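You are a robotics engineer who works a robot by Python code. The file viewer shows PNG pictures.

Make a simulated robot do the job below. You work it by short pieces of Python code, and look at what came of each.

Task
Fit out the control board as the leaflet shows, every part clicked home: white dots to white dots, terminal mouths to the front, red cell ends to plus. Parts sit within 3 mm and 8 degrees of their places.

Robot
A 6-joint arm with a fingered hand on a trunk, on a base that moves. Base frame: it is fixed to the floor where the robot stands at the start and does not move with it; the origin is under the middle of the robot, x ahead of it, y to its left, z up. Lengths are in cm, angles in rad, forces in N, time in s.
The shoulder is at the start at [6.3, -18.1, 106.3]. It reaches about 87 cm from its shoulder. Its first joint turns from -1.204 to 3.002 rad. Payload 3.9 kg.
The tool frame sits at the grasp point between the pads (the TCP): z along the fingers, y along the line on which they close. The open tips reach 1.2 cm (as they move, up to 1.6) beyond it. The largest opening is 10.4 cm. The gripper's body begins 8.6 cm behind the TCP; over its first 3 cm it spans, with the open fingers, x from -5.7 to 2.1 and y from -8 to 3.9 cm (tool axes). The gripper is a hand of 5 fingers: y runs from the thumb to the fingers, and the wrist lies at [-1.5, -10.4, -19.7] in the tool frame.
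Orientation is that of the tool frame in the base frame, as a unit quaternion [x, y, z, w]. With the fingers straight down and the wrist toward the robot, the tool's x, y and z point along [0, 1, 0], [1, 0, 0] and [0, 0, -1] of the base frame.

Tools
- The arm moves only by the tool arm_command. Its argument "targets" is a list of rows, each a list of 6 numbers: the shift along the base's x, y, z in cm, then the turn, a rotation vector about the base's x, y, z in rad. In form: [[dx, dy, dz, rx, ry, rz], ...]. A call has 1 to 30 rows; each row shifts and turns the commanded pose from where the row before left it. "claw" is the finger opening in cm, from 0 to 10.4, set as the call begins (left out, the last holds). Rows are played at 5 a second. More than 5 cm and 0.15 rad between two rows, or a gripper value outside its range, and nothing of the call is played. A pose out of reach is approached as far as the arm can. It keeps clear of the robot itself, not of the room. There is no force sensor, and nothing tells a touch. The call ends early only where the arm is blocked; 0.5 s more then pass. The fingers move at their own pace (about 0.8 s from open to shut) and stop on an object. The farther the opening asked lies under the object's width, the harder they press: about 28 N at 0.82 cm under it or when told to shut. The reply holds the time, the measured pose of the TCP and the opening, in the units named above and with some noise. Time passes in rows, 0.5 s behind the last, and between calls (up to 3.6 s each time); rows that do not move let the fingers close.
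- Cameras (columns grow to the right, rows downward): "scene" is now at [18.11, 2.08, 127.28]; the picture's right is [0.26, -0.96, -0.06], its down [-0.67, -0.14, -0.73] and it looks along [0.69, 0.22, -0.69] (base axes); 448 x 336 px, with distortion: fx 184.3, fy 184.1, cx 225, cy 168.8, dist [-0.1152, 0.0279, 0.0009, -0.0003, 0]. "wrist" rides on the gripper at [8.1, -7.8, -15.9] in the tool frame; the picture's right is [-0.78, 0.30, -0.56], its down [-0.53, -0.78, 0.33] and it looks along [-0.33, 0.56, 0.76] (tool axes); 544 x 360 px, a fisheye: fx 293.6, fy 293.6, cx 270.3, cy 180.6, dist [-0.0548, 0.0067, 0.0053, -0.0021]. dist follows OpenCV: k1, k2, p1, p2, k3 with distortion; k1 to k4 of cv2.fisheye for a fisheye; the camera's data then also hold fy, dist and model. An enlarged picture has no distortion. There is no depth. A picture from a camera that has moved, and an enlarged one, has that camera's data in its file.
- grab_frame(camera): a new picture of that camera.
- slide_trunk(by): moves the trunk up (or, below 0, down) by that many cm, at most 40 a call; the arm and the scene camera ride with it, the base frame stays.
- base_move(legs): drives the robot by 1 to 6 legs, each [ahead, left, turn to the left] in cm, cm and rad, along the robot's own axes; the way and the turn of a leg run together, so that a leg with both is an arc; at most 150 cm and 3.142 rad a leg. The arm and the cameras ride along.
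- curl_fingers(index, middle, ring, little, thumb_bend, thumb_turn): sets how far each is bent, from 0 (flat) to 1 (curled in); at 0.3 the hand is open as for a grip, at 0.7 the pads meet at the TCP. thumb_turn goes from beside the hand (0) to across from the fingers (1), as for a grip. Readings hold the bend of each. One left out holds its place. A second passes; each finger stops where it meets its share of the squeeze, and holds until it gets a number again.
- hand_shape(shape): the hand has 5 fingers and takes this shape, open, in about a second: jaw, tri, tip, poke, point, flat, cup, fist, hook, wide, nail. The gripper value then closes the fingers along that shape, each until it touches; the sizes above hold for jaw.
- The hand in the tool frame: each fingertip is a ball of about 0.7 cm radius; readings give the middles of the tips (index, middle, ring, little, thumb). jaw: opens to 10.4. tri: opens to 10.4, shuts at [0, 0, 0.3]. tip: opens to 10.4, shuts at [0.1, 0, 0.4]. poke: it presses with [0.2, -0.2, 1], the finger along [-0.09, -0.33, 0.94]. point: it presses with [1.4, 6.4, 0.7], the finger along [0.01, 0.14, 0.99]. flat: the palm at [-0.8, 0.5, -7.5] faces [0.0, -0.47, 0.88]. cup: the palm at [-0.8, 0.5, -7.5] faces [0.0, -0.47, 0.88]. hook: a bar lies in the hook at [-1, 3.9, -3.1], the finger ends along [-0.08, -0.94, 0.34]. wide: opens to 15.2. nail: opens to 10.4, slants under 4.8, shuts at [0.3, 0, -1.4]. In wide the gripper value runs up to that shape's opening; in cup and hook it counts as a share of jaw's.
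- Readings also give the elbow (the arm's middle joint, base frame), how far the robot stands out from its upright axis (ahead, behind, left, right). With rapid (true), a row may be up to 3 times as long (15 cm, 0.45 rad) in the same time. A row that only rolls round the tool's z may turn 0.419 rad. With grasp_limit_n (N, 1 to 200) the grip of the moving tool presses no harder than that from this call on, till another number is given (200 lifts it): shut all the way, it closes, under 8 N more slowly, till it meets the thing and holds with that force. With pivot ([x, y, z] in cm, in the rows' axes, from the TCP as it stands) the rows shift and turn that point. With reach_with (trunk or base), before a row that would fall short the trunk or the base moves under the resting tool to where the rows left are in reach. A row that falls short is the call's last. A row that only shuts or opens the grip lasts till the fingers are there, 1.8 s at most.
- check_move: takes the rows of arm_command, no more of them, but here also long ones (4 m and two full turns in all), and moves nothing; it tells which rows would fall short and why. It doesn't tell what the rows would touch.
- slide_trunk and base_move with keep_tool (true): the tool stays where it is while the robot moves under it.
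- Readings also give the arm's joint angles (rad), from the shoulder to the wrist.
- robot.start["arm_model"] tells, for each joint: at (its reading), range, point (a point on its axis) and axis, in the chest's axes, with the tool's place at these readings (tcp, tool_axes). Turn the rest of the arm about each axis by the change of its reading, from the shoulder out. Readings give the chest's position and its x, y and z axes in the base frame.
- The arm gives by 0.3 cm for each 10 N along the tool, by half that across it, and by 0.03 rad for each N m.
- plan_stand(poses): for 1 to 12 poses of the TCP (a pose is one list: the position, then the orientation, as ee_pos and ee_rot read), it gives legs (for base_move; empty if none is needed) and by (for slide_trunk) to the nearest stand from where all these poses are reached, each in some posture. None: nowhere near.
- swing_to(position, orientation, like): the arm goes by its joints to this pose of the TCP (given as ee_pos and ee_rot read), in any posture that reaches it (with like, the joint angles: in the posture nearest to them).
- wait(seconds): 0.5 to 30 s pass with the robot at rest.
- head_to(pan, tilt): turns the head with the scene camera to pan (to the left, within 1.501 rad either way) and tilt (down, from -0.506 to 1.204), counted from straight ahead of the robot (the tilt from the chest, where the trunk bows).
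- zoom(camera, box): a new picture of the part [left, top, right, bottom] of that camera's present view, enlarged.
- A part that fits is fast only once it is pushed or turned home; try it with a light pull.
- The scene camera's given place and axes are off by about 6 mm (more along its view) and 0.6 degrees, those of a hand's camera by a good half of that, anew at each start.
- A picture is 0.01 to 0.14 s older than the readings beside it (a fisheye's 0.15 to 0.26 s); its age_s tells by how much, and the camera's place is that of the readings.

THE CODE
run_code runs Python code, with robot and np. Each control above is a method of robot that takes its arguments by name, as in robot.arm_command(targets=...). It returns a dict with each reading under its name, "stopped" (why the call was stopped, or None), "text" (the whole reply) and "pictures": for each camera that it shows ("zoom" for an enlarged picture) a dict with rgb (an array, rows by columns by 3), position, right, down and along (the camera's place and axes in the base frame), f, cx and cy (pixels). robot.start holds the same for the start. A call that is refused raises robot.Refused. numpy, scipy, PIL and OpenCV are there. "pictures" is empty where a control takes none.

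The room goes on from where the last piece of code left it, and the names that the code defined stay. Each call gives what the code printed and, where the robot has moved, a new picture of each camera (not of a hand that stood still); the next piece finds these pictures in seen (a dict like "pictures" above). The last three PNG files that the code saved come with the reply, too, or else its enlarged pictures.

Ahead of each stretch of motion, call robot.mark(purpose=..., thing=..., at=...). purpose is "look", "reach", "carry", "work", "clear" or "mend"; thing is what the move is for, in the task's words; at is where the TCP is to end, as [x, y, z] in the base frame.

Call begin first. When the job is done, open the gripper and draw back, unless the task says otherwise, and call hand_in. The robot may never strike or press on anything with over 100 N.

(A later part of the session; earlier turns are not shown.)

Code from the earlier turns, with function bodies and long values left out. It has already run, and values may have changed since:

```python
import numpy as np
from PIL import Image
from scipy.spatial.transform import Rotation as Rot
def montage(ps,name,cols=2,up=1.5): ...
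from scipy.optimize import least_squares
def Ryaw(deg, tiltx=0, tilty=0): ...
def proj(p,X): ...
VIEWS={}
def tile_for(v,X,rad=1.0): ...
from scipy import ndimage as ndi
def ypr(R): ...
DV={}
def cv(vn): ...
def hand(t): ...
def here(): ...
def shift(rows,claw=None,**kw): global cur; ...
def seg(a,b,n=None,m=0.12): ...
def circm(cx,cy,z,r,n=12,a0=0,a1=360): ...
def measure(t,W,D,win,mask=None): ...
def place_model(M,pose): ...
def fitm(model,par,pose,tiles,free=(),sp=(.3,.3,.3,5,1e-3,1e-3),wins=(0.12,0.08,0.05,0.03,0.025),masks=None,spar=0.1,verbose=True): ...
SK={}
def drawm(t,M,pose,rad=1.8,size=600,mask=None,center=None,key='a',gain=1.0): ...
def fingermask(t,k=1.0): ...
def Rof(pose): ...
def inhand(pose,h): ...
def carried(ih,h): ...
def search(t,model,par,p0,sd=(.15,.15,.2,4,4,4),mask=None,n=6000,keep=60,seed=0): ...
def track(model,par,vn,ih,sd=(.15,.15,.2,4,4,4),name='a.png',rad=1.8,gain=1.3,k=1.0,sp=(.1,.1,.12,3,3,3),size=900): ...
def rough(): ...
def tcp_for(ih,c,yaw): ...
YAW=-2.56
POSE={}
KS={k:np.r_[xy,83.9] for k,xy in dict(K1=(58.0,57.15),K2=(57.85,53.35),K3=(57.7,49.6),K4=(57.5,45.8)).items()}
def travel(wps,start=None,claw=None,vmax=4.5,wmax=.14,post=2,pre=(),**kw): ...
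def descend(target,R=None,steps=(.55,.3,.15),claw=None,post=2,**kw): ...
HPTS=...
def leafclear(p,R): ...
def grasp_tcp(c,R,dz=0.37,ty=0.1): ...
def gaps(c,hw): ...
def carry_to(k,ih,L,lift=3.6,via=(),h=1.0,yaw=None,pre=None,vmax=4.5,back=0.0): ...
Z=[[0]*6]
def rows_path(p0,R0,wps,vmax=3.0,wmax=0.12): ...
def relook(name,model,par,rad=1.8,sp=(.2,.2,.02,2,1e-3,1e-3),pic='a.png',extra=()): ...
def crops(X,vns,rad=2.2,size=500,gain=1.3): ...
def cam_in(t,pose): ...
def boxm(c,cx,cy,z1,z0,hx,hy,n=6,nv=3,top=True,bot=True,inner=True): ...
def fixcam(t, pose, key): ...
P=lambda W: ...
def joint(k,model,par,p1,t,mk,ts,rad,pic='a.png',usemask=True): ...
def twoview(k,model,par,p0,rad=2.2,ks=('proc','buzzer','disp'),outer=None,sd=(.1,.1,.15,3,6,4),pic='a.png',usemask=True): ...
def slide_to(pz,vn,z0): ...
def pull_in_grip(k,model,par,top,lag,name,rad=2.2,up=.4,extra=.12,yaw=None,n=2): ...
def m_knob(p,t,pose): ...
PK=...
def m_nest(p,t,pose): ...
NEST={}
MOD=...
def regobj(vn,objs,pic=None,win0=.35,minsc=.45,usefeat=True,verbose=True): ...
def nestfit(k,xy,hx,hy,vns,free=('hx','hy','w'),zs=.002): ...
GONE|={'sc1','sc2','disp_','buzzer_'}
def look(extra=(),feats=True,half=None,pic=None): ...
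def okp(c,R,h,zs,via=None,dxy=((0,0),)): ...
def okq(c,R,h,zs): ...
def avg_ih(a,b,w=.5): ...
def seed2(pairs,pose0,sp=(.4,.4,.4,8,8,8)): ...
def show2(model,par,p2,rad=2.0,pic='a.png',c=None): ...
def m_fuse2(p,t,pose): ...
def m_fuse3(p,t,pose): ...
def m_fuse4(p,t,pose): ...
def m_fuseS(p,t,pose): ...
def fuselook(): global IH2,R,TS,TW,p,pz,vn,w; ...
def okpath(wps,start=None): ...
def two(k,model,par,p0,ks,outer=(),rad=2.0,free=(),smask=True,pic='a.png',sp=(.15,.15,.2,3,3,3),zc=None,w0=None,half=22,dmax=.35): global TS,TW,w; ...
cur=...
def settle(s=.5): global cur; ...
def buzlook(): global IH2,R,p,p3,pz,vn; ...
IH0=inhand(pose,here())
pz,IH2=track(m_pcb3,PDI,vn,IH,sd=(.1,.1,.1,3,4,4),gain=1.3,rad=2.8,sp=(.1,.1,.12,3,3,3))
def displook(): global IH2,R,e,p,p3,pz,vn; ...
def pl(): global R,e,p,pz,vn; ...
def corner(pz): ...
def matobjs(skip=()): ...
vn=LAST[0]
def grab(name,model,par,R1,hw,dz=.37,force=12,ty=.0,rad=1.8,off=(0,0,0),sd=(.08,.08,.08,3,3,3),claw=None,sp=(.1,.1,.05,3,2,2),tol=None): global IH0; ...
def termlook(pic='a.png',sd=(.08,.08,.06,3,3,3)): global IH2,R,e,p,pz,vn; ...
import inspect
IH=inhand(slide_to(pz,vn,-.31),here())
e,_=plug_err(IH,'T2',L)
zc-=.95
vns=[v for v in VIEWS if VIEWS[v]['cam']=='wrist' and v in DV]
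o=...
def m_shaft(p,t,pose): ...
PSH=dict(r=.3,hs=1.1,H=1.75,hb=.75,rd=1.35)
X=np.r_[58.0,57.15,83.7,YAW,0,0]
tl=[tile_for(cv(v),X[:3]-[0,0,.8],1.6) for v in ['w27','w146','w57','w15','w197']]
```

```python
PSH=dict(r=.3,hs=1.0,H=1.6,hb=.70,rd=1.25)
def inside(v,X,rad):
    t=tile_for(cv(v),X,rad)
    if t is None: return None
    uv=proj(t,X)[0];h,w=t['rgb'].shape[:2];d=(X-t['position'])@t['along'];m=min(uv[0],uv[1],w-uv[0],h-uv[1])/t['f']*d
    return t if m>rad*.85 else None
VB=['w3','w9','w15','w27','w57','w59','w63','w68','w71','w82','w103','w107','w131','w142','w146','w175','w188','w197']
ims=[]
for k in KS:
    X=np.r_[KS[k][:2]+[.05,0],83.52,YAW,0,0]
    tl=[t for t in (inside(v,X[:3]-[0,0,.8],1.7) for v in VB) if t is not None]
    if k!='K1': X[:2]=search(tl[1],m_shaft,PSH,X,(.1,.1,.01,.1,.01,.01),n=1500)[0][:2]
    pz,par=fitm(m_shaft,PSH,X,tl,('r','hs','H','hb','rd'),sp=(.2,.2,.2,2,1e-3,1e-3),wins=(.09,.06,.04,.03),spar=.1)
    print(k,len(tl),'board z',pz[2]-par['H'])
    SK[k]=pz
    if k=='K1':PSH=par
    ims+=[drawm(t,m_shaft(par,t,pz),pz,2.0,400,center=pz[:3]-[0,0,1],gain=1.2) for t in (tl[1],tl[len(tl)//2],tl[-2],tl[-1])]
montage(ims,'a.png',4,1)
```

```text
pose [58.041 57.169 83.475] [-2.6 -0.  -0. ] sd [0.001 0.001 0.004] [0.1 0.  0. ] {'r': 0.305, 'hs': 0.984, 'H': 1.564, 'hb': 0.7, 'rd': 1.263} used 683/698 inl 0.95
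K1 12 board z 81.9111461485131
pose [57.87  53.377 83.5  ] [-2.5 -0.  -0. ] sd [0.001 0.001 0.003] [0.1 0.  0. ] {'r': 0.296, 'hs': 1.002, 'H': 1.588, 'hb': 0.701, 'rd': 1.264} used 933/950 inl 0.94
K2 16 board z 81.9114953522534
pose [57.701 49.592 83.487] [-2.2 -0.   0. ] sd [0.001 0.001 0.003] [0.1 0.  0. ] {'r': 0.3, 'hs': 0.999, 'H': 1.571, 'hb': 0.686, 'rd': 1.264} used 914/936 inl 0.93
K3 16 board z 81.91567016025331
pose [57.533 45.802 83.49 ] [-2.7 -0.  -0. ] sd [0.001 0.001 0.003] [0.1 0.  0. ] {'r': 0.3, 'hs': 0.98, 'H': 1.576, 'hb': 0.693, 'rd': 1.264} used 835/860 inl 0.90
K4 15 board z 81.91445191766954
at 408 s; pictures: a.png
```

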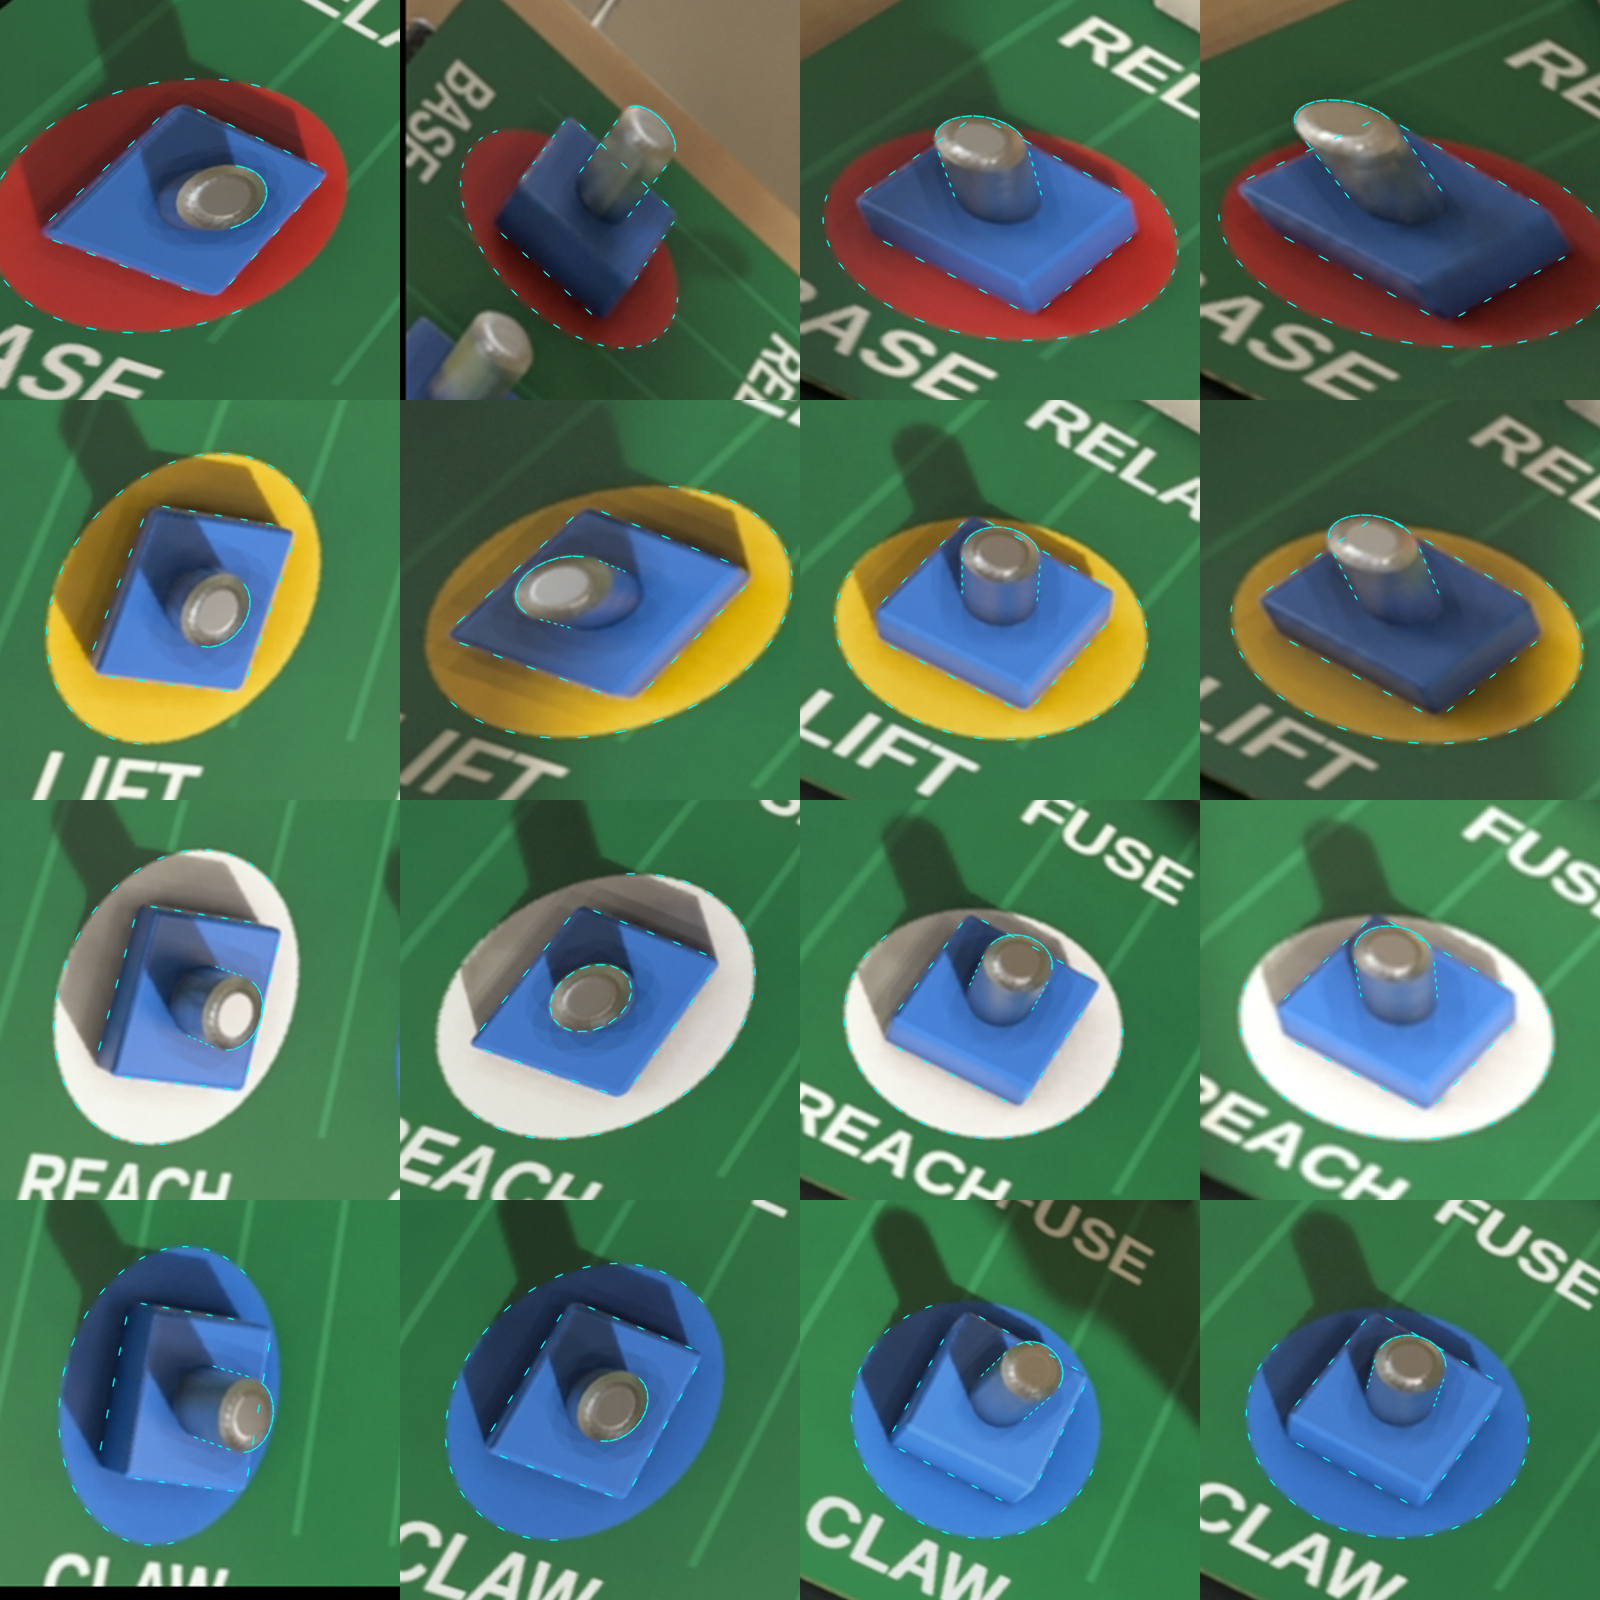

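```python
PSH=dict(r=.3,hs=1.0,H=1.58,hb=.70,rd=1.264)
for k in KS: SK[k][2]=83.49;SK[k][3]=YAW
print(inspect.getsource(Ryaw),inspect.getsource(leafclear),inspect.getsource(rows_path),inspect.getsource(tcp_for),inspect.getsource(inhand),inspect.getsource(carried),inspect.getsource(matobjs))
p,R=here()
for n in ['kred','kyellow','kwhite','kblue']:
    s=[]
    for y in (-15,-5,5,15,25,35,45,60,75,90):
        R1=Ryaw(y);G=grasp_tcp(POSE[n][:3],R1,.35,0)
        r=okpath([(p+[0,0,2.3],R),(G+[0,0,4],R1),(G+[0,0,-.3],R1)]);s.append('%d:%s'%(y,'ok' if r=='ok' else '-'))
    print(n,*s)
for k in KS:
    s=[]
    for y in (-15,-5,5,15,25,35,45,60,75,90):
        R1=Ryaw(y);G=SK[k][:3]+[0,0,.1]
        r=okpath([(p+[0,0,2.3],R),(G+[0,0,3.5],R1),(G+[0,0,-1],R1)]);s.append('%d:%s'%(y,'ok' if r=='ok' else '-'))
    print(k,*s)
```

```text
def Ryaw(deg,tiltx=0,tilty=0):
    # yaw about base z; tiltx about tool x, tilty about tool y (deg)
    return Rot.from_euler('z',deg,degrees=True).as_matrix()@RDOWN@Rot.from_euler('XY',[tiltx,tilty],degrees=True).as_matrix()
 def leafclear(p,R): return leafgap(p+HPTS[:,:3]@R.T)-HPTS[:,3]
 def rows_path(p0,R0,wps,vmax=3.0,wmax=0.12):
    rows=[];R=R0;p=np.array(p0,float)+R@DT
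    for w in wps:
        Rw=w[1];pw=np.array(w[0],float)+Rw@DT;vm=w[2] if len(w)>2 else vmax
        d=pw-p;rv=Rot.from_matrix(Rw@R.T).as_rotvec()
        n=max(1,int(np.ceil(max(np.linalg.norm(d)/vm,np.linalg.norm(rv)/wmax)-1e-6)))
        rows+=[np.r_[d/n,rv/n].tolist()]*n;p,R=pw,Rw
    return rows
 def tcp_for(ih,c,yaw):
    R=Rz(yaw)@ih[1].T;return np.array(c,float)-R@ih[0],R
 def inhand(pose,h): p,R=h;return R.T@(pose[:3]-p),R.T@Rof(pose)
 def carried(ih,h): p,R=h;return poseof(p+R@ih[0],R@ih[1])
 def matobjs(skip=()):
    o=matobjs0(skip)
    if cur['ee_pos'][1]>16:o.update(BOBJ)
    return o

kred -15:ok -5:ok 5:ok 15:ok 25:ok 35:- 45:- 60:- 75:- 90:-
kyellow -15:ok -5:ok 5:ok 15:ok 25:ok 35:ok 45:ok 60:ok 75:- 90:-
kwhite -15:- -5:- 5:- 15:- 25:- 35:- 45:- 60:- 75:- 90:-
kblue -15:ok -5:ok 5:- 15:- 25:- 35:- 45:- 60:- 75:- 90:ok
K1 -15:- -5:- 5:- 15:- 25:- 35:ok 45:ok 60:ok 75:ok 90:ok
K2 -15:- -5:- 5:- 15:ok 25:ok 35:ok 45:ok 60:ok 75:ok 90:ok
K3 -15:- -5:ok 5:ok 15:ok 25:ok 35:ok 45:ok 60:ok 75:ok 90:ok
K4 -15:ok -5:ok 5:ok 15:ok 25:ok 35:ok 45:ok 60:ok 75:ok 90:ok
at 408 s; pictures: scene, wrist
```

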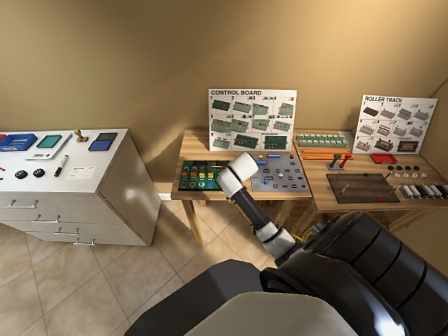

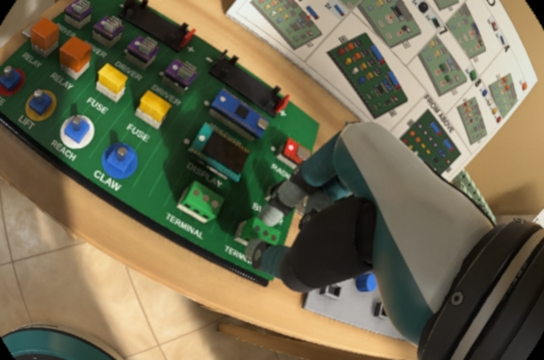

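```python
print({k:np.round(v[:3],2).tolist() for k,v in SK.items()})
print(cur['fingertips'],cur['joint angles'])
R1=Ryaw(10);G=grasp_tcp(POSE['kred'][:3],R1,.35,0);print(G,leafclear(G,R1).round(1))
print(HPTS)
print(list(MOD.keys()),list(NEST.keys()))
```

```text
{'radio': [65.0, 34.07, 82.7], 'S4': [65.5, 45.43, 82.69], 'S1': [66.01, 56.8, 82.68], 'S2': [65.84, 53.01, 82.69], 'S3': [65.67, 49.23, 82.69], 'proc': [65.25, 39.76, 82.69], 'R1': [62.03, 56.99, 82.67], 'R2': [61.86, 53.2, 82.68], 'F1': [61.69, 49.41, 82.68], 'F2': [61.52, 45.62, 82.68], 'disp': [61.26, 39.93, 82.69], 'buzzer': [61.01, 34.24, 82.69], 'T1': [57.26, 39.81, 82.68], 'T2': [57.05, 35.22, 82.68], 'K1': [58.04, 57.17, 83.49], 'K2': [57.87, 53.38, 83.49], 'K3': [57.7, 49.59, 83.49], 'K4': [57.53, 45.8, 83.49]}
[[0.08, 1.06, 0.43], [-0.92, -0.29, -5.23], [-2.54, -0.64, -5.93], [-3.72, -0.73, -6.66], [0.1, -1.44, 0.33]] [0.026, 0.271, 0.0, 1.927, -0.103, -1.447, 0.693]
[72.95061696  5.07419831 82.02087726] [ 6.6  2.4  1.8  1.5  4.8  3.9  5.3  1.6  1.6  1.9  5.4  7.  10.2 17.8
 18. ]
[[ -4.6   -0.8   -6.3    0.9 ]
 [ -4.6    3.3   -5.     0.9 ]
 [ -3.     3.8   -4.     0.9 ]
 [ -1.2    4.2   -3.4    0.9 ]
 [ -1.     0.5   -3.4    0.8 ]
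 [ -5.     3.5   -8.6    1.  ]
 [ -5.     3.5  -11.6    1.  ]
 [  0.3    3.3   -1.2    0.8 ]
 [  0.8    4.8   -3.8    0.9 ]
 [  0.     2.1    0.35   0.7 ]
 [  0.    -2.1    0.3    0.8 ]
 [  0.    -3.    -1.8    1.  ]
 [ -1.5   -5.   -12.5    4.5 ]
 [ -1.5  -10.4  -19.7    5.  ]
 [  8.1   -7.8  -15.9    2.5 ]]
['relay2', 'fuse1', 'fuse2', 'buzzer', 'term1', 'term2', 'kwhite', 'disp', 'kblue', 'kyellow', 'kred'] ['long', 'A', 'Di', 'R1', 'C', 'D']
at 408 s; pictures: none, as the robot has not moved
```

```python
p,R=here();R1=Ryaw(10);G=grasp_tcp(POSE['kred'][:3],R1,.35,0)
SKIP=set()
robot.mark(purpose='reach',thing='red knob',at=G.tolist())
d=G[:2]-p[:2];d/=np.linalg.norm(d)
wps=[(p+[-.15,0,1.0],R),(p+[-.15,0,2.3],R),(np.r_[G[:2]-3*d,85.6],R1),(G+[0,0,2.8],R1),(G+[0,0,1.8],R1)]
print(okpath(wps))
travel(wps,claw=2.6,pre=Z,grasp_limit_n=12);settle()
SKIP={'kred'};pz=relook('kred',m_knob,PK)
```

```text
ok
t 412.4 ee [72.85, 5.45, 84.04] [9.82 0.19 0.31] w 2.63 tips [0.02, 1.97, 0.36] [-0.07, -2.16, 0.29]
  q [ 0.09  1.05  0.    1.12  1.07 -0.77 -0.  ]
w202 dv [ 0.09 -0.01 -0.06] [ 1.6 -1.4 -1.5] kwhite 0.02 kyellow 0.02 nlong 0.04 nDi 0.01 nC 0.02 nD 0.01 | tcp [72.918  5.128 84.002] [10.28 -0.06  0.04]
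pose [72.988  5.129 82.254] [-5.1 -0.  -0. ] sd [0.01  0.007 0.019] [1.2 0.  0. ] {} used 33/40 inl 0.88
  moved [ 0.05  0.01 -0.02 -4.43] score 0.87
at 413 s; pictures: scene, wrist, a.png
```

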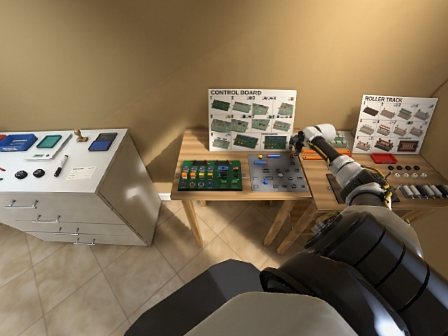

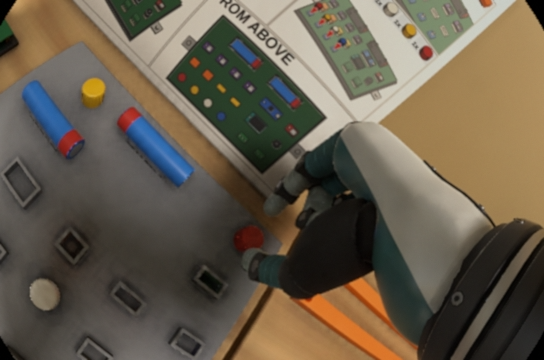

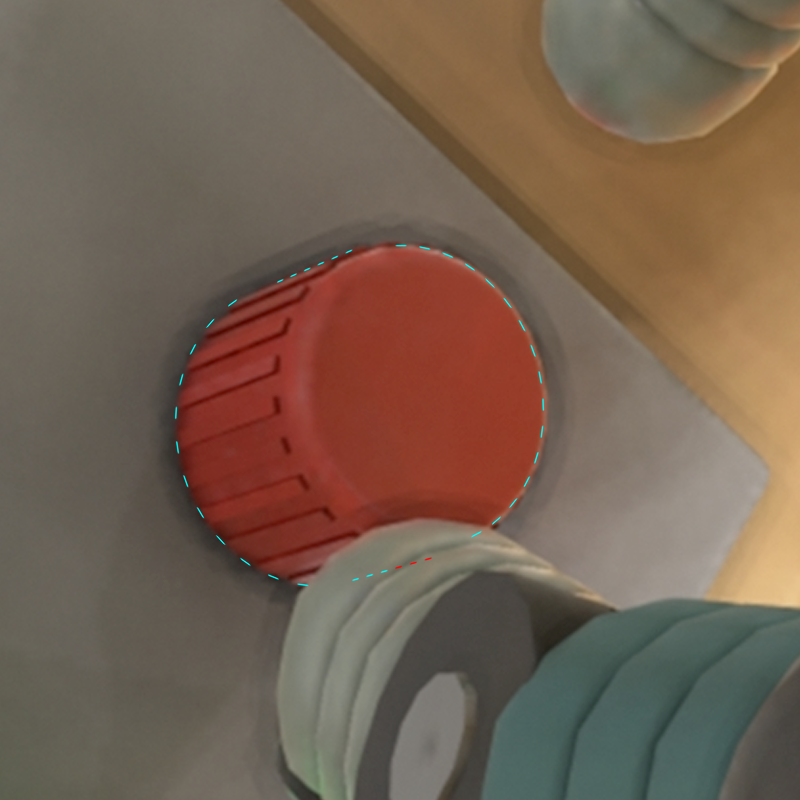

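```python
def lowerk(name,R1,dz=.35,ty=-.04):
    global vn,p,R,G
    pose=POSE[name];G=grasp_tcp(pose[:3],R1,dz,ty)
    descend(G,R1,(.3,.3,.25,.15),post=1);settle()
    vn,p,R=look([pose[:3]]);t=tile_for(cv(vn),pose[:3],1.8);mk=fingermask(t)
    pz,_=fitm(m_knob,PK,pose,[t],sp=(.1,.1,.005,1e-3,1e-3,1e-3),wins=(.07,.04,.03),masks=[mk]);print('  moved',(pz-pose)[:3].round(2));POSE[name]=pz
    gaps(pz[:3]-[0,0,dz],.94);print('  knob top in tool',(R.T@(pz[:3]-p)).round(3))
    Image.fromarray(drawm(t,m_knob(PK,t,pz),pz,2.4,800,mask=mk,gain=1.3)).save('a.png')
POSE['kred'][2]=82.26
lowerk('kred',R1)
```

```text
t 413.9 ee [72.99, 5.34, 81.97] [9.82 0.2  0.47] w 2.63 tips [0.02, 1.97, 0.36] [-0.07, -2.16, 0.29]
w203 dv [0.09 0.04 0.08] [ 0.7 -4.4 -1.7] kwhite 0.04 kyellow 0.01 nlong 0.04 nDi 0.01 nC 0.02 nD 0.01 | tcp [72.993  5.074 81.992] [10.29  0.02  0.08]
pose [72.991  5.124 82.261] [-5.1 -0.  -0. ] sd [0.004 0.003 0.005] [0. 0. 0.] {} used 40/40 inl 0.78
  moved [ 0. -0.  0.]
  part in tool [0.05 0.01 0.08] gap index 0.32 thumb 0.48
  knob top in tool [ 0.05   0.007 -0.27 ]
at 414 s; pictures: scene, wrist, a.png
```

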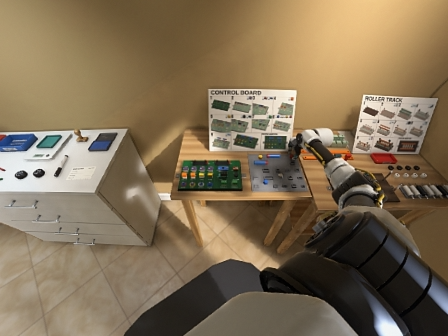

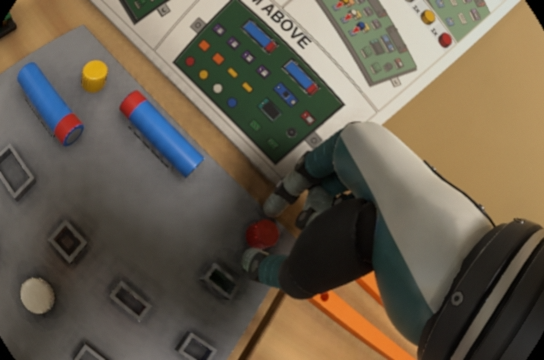

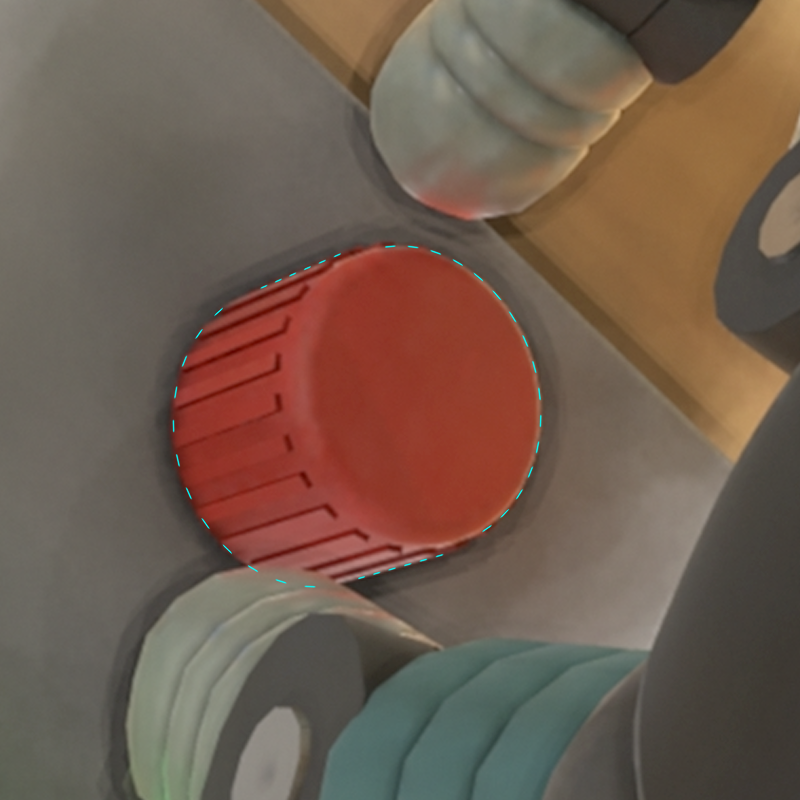

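```python
def closek(name,force=22):
    global IH,IH0,vn,p,R,pz
    pose=POSE[name];IH0=inhand(pose,here());shift(Z,claw=0,grasp_limit_n=force);GONE.add(name)
    vn,p,R=look([pose[:3]]);pz,IH=track(m_knob,PK,vn,IH0,sd=(.08,.08,.02,.01,3,3),gain=1.3,rad=2.0,sp=(.1,.1,.02,1e-3,2,2))
closek('kred')
```

```text
t 415.9 ee [73.0, 5.34, 82.0] [9.82 0.19 0.31] w 1.31 tips [0.06, 1.22, 0.34] [0.03, -1.3, 0.27]
w204 dv [0.1  0.04 0.09] [ 0.5 -4.1 -1.5] kwhite 0.03 kyellow 0.02 nlong 0.03 nDi 0.01 nC 0.02 nD 0.01 | tcp [73.009  5.055 82.013] [10.27 -0.    0.07]
  search [73.04  5.06 82.29 -5.15 -1.81 -2.58] 0.641
pose [73.039  5.078 82.285] [-5.2 -3.1 -2.9] sd [0.02  0.012 0.018] [0.  0.6 1. ] {} used 24/40 inl 0.92
  in hand [ 0.017  0.034 -0.272] moved [-0.033  0.027 -0.002] [-2.3 -3.5 -0. ]
at 416 s; pictures: scene, wrist, a.png
```

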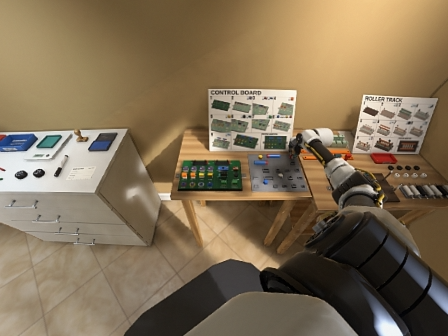

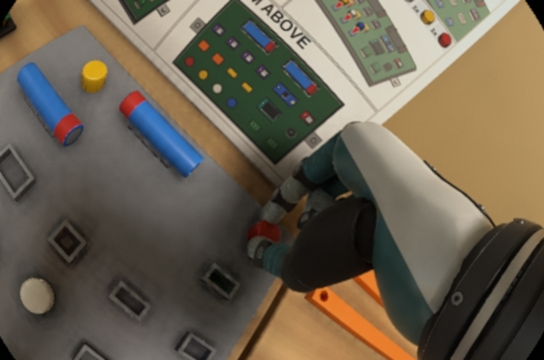

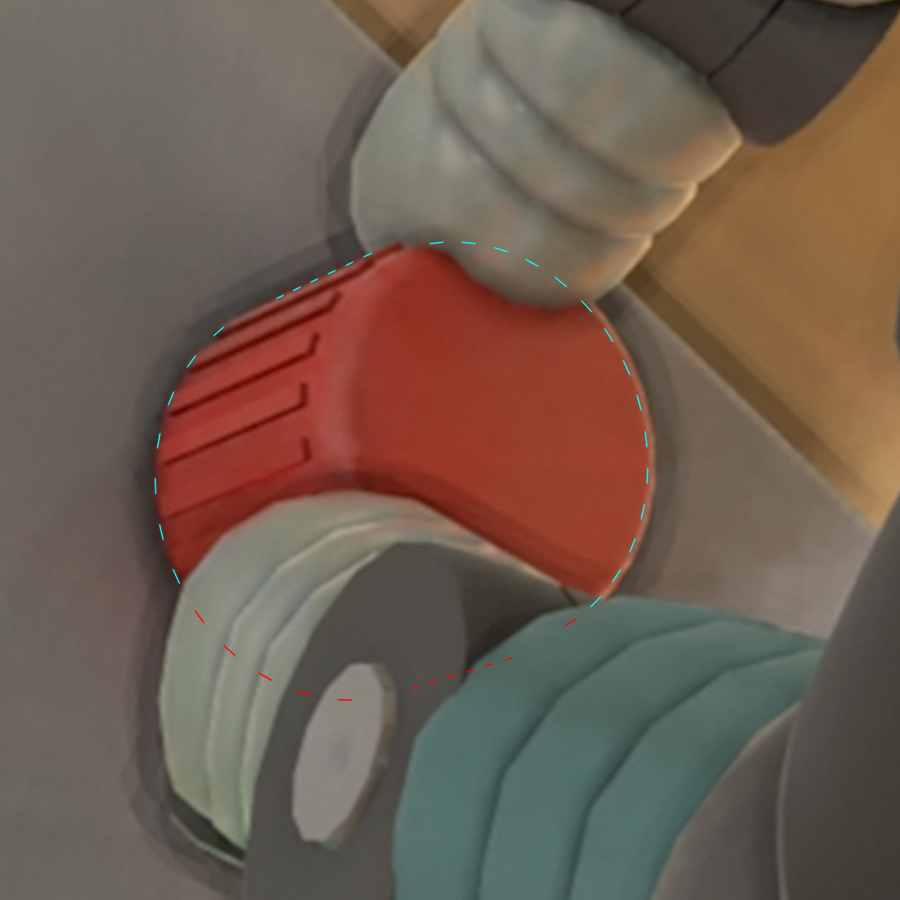

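```python
P0=POSE['kred'];ims=[]
for v in ('w203','w204'):
    t=tile_for(cv(v),P0[:3],1.8);ims.append(drawm(t,m_knob(PK,t,P0),P0,1.6,800,gain=1.3,center=P0[:3]-[0,0,.6]))
montage(ims,'a.png',2,1)
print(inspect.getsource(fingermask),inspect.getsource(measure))
```

```text
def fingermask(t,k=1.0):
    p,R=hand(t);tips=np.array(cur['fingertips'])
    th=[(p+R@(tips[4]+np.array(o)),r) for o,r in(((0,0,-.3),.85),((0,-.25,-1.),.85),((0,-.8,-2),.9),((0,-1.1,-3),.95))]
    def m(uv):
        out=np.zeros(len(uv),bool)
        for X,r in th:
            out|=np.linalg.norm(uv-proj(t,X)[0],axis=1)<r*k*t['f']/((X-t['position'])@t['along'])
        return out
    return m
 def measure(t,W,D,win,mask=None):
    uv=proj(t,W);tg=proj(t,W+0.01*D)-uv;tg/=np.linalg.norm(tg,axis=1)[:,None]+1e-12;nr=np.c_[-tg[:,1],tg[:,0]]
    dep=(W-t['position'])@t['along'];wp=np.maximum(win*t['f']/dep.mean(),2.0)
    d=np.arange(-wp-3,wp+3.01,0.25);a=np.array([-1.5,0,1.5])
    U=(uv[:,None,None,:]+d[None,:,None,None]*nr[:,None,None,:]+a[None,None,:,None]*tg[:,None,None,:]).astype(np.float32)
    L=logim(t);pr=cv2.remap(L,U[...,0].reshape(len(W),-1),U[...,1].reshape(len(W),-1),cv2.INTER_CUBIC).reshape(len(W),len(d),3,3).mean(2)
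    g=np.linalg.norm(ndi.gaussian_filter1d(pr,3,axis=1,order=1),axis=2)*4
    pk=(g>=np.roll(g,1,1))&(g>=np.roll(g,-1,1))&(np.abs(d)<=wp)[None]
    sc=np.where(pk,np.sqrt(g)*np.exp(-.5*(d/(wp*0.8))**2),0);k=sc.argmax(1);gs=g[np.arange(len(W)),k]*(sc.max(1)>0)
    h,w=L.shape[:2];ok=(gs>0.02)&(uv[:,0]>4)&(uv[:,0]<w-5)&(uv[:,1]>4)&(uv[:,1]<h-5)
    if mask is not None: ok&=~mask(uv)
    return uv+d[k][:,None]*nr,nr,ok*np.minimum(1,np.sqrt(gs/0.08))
at 416 s; pictures: a.png
```

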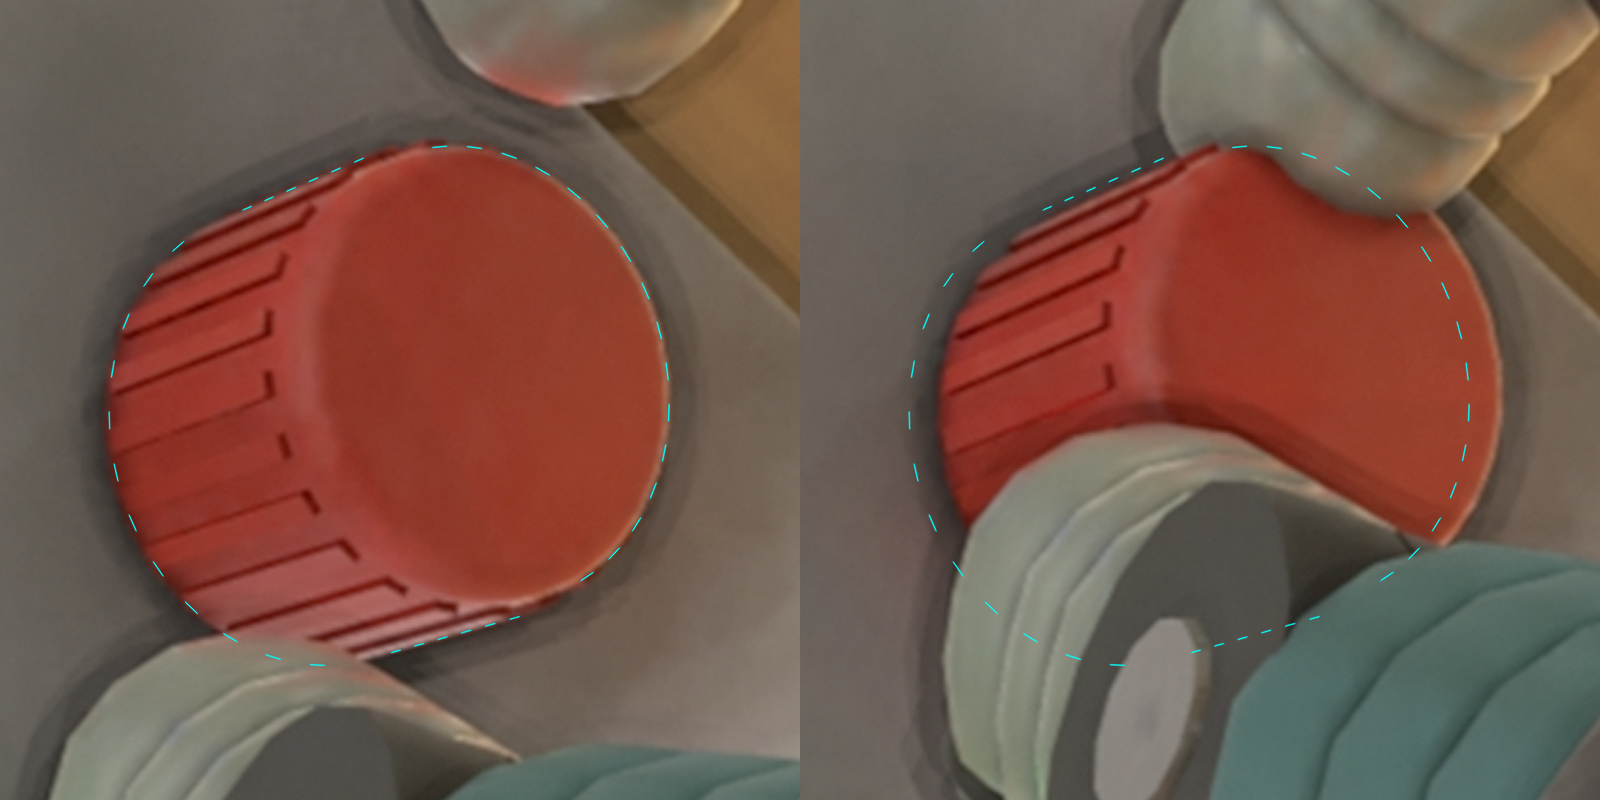

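```python
def kmask(t,k=1.0):
    m0=fingermask(t,k);p,R=hand(t);tip=np.array(cur['fingertips'][0]);bs=[(p+R@(tip+np.array(o)),r) for o,r in(((0,0,-.3),.75),((0,.2,-.7),.78))]
    def m(uv):
        out=m0(uv)
        for X,r in bs: out|=np.linalg.norm(uv-proj(t,X)[0],axis=1)<r*t['f']/((X-t['position'])@t['along'])
        return out
    return m
def hp(t,s1=1.2,s2=6):
    g=np.log(t['rgb'].astype(np.float32).sum(2)+20);return ndi.gaussian_filter(g,s1)-ndi.gaussian_filter(g,s2)
def samp(I,uv): return ndi.map_coordinates(I,[uv[:,1],uv[:,0]],order=1,mode='nearest')
def m_knob2(p,t,pose):
    c=fixcam(t,pose,'knob');a=np.degrees(np.arctan2(c[1],c[0]));o=circm(0,0,0,p['r'],30,a+100,a+260)
    o+=circm(0,0,-p['h'],p['rb'],24,a-70,a+70)
    for s in(-1,1):
        b=np.radians(a+s*87);o+=seg((p['rb']*np.cos(b),p['rb']*np.sin(b),-.5),(p['rb']*np.cos(b),p['rb']*np.sin(b),-p['h']),5)
    return o
def texfit(vr,Pr,vn,P0,sp=(.15,.15,.02,5,3,3),pic='a.png'):
    tr=tile_for(cv(vr),Pr[:3],1.8);t=tile_for(cv(vn),P0[:3],1.8);mk=kmask(t);mt=fingermask(t,1.12)
    c=cam_in(tr,Pr);a=np.arctan2(c[1],c[0]);th,zz=np.meshgrid(a+np.radians(np.arange(-66,66,1.)),np.arange(-1.15,-.08,.025))
    Q=np.c_[.92*np.cos(th).ravel(),.92*np.sin(th).ravel(),zz.ravel()];W=lambda P:P[:3]+Q@Rof(P).T
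    # reference edges keep their own residual so that only the change is measured
    Mr=m_knob2(PK,tr,Pr);Wr,Dr=place_model(Mr,Pr);mr=measure(tr,Wr,Dr,.04,None);br=((proj(tr,Wr)-mr[0])*mr[1]).sum(1)
    Q=Q[~mt(proj(t,W(P0)))];x=np.array(P0,float)
    for s1,win in((4,.09),(2.5,.05),(1.5,.035),(1.2,.03)):
        Ir,In=hp(tr,s1,s1*4),hp(t,s1,s1*4);ref=samp(Ir,proj(tr,W(Pr)));ref=(ref-ref.mean())/ref.std()
        m=measure(t,*place_model(Mr,x),win,mk);wt=m[2]*(mr[2]>0)
        def res(x):
            v=samp(In,proj(t,W(x)));v=(v-v.mean())/v.std();e=(((proj(t,place_model(Mr,x)[0])-m[0])*m[1]).sum(1)-br)*wt/.7
            return np.r_[(v-ref)*np.sqrt(150/len(Q)),np.sign(e)*np.sqrt(np.log1p(e**2)),(x-P0)/sp]
        x=least_squares(res,x,x_scale=[.02,.02,.02,1,1,1],diff_step=None,max_nfev=25).x
    v=samp(In,proj(t,W(x)));print('  tex ncc %.2f n %d'%(np.corrcoef(v,ref)[0,1],len(Q)),x[:3].round(3),x[3:].round(1))
    if pic:Image.fromarray(drawm(t,Mr,x,1.7,800,mask=mk,gain=1.3,center=x[:3]-[0,0,.6])).save(pic)
    return x
P0=pz.copy();P0[2]=82.27;P0[4:]=0;P0[:2]=pz[:2]+[0,-.02]
x=texfit('w203',POSE['kred'],'w204',P0);IH=inhand(x,here());print(IH[0])
```

```text
tex ncc 0.92 n 2918 [73.114  5.022 82.282] [-4.5 -0.2  1.2]
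[-0.05058339  0.0973038  -0.2687583 ]
at 416 s; pictures: a.png
```

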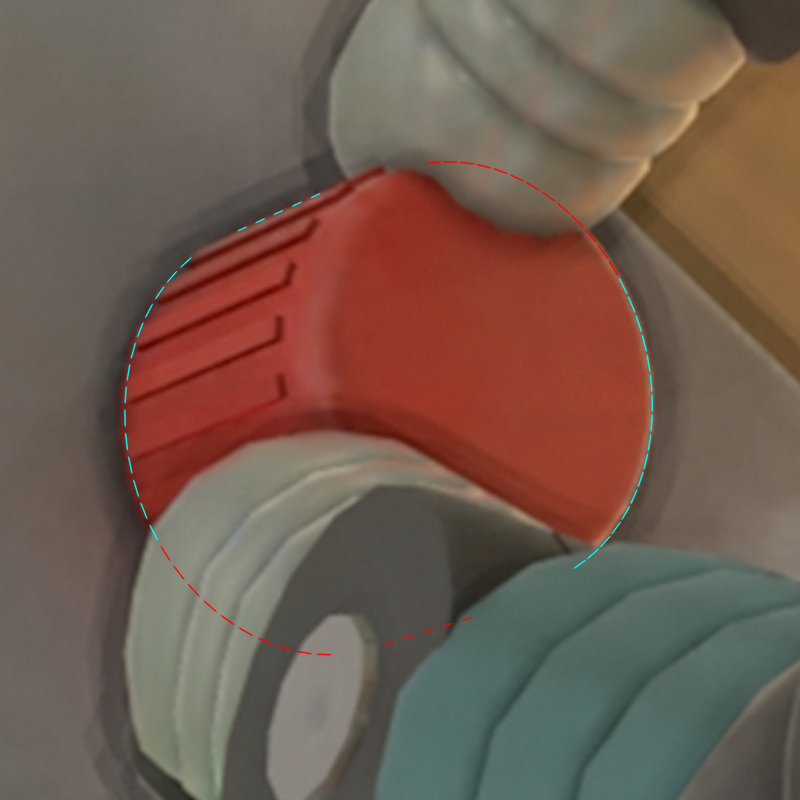

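```python
def kyaw(ih,hy):
    return carried(ih,(np.zeros(3),Ryaw(hy)))[3]
KK='K1';L=1.29;KY=kyaw(IH,47);VR=('w203',POSE['kred'].copy())
tp,tR=tcp_for(IH,SK[KK][:3]+[0,0,L+.8],KY);print(tp,ypr(tR))
robot.mark(purpose='carry',thing='red knob',at=(tp-[0,0,1.7]).tolist())
carry_to(KK,IH,L,lift=4.2,h=.8,yaw=KY,back=.8);settle()
def kerr(ih,k):
    pz=carried(ih,here());b=pz[:3]-L*Rof(pz)[:,2];e=SK[k][:3]-b
    print('  bore mouth to shaft top',e.round(3),'tilt',pz[4:].round(1),'top z %.2f'%pz[2]);return e
def klook(sp=(.1,.1,.02,3,2,2),pic='a.png'):
    global vn,p,R,pz,IH2,e
    vn,p,R=look([carried(IH,rough())[:3],SK[KK][:3]])
    if zc:print('lag %.2f'%(p[2]-zc))
    pz=texfit(VR[0],VR[1],vn,carried(IH,here()),sp,pic);IH2=inhand(pz,here())
    print('  in hand',IH2[0].round(3),'moved',(IH2[0]-IH[0]).round(3),np.degrees(Rot.from_matrix(IH2[1]@IH[1].T).as_rotvec()).round(1));e=kerr(IH2,KK)
zc=None;klook()
```

```text
[57.94121989 57.13682665 85.30926596] [47.01 -0.81  0.89]
t 421.1 ee [57.9, 57.51, 85.29] [46.57 -0.47  1.17] w 1.32 tips [0.06, 1.22, 0.34] [0.03, -1.2, 0.18]
  q [ 0.37 -0.09  0.    1.64  0.08 -1.33 -0.24]
w205 n 7 rms 0.004 max 0.006 dv [0.05 0.14 0.01] [ 0.6 -1.9 -0.6]
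  map tcp [57.998 57.103 85.172] [46.82 -0.95  0.95]
  tex ncc 0.88 n 2740 [58.049 57.097 85.415] [28.8  0.  -0.3]
  in hand [-0.041  0.036 -0.242] moved [ 0.009 -0.061  0.027] [-0.1 -0.2  3.3]
  bore mouth to shaft top [-0.015  0.071 -0.635] tilt [ 0.  -0.3] top z 85.42
at 422 s; pictures: scene, wrist, a.png
```

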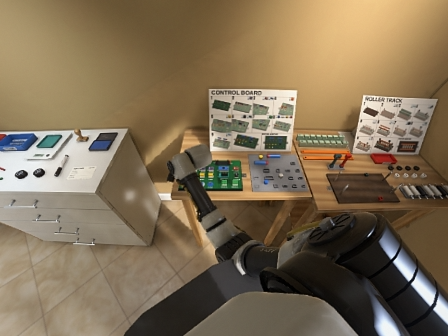

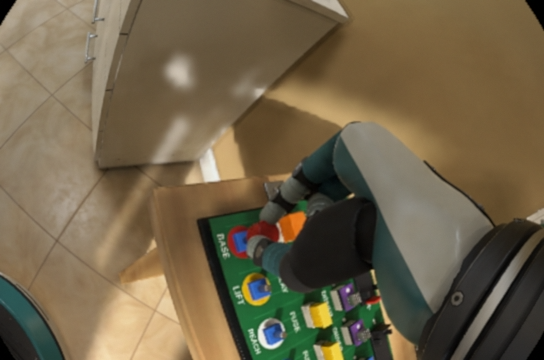

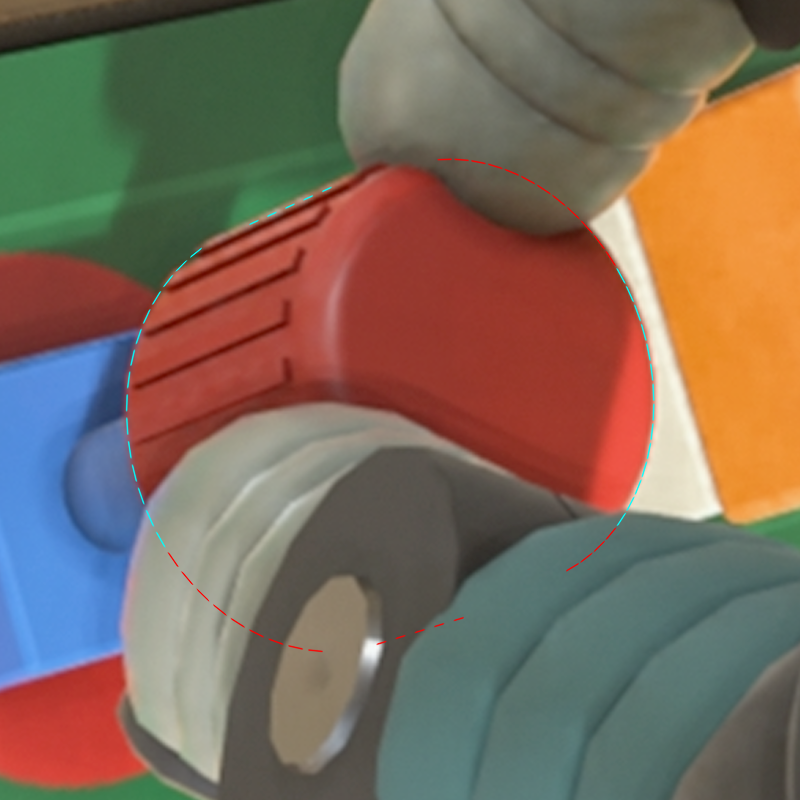

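```python
def ballmask(t,balls):
    def m(uv):
        out=np.zeros(len(uv),bool)
        for X,r in balls: out|=np.linalg.norm(uv-proj(t,X)[0],axis=1)<r*t['f']/((X-t['position'])@t['along'])
        return out
    return m
def shaftcheck(ks,pic='b.png'):
    ims=[]
    for k in ks:
        t=tile_for(cv(vn),SK[k][:3]-[0,0,1],1.6)
        if t is None: continue
        m1=kmask(t,1.15);m2=ballmask(t,[(pz[:3]-[0,0,h],1.02) for h in (.2,.65,1.1)]);mk=lambda uv:m1(uv)|m2(uv)
        q,_=fitm(m_shaft,PSH,SK[k],[t],sp=(.1,.1,1e-3,1e-3,1e-3,1e-3),wins=(.08,.05,.03),masks=[mk],verbose=False);print(' ',k,'seen off by',(q-SK[k])[:2].round(3))
        ims.append(drawm(t,m_shaft(PSH,t,SK[k]),SK[k],2.0,500,mask=mk,center=SK[k][:3]-[0,0,1],gain=1.2))
    if pic:montage(ims,pic,len(ims),1)
shaftcheck(['K1','K2','K3'])
```

```text
K1 seen off by [-0.008  0.   ]
  K2 seen off by [-0.    -0.001]
  K3 seen off by [-0.002 -0.002]
at 422 s; pictures: b.png
```

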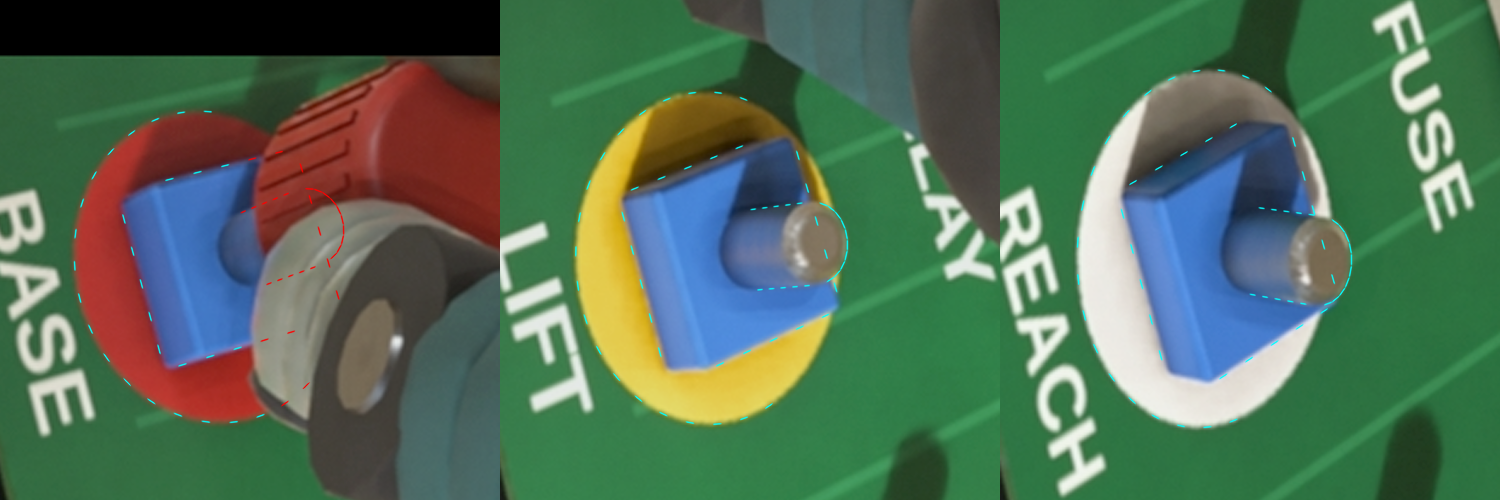

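```python
IH=inhand(slide_to(pz,vn,-.255),here());e=kerr(IH,KK);p,R=here()
robot.mark(purpose='carry',thing='red knob',at=(p+[e[0],e[1],-1.5]).tolist())
shift([[e[0],e[1],-.28],[0,0,-.2]]+Z);settle();klook()
```

```text
slid -0.02 along the view
  bore mouth to shaft top [-0.005  0.072 -0.648] tilt [ 0.  -0.3] top z 85.43
t 422.3 ee [57.81, 57.47, 84.73] [46.47 -0.51  1.28] w 1.32 tips [0.06, 1.22, 0.34] [0.03, -1.2, 0.18]
w206 n 7 rms 0.006 max 0.012 dv [ 0.01  0.19 -0.15] [-0.8 -1.9 -0.3]
  map tcp [58.023 57.142 84.675] [46.83 -0.96  1.02]
  tex ncc 0.87 n 2818 [58.097 57.127 84.913] [28.8  0.   0.2]
  in hand [-0.064  0.045 -0.238] moved [-0.03   0.015  0.017] [ 0.4  0.3 -0.1]
  bore mouth to shaft top [-0.051  0.042 -0.133] tilt [0.  0.2] top z 84.91
at 423 s; pictures: scene, wrist, a.png
```

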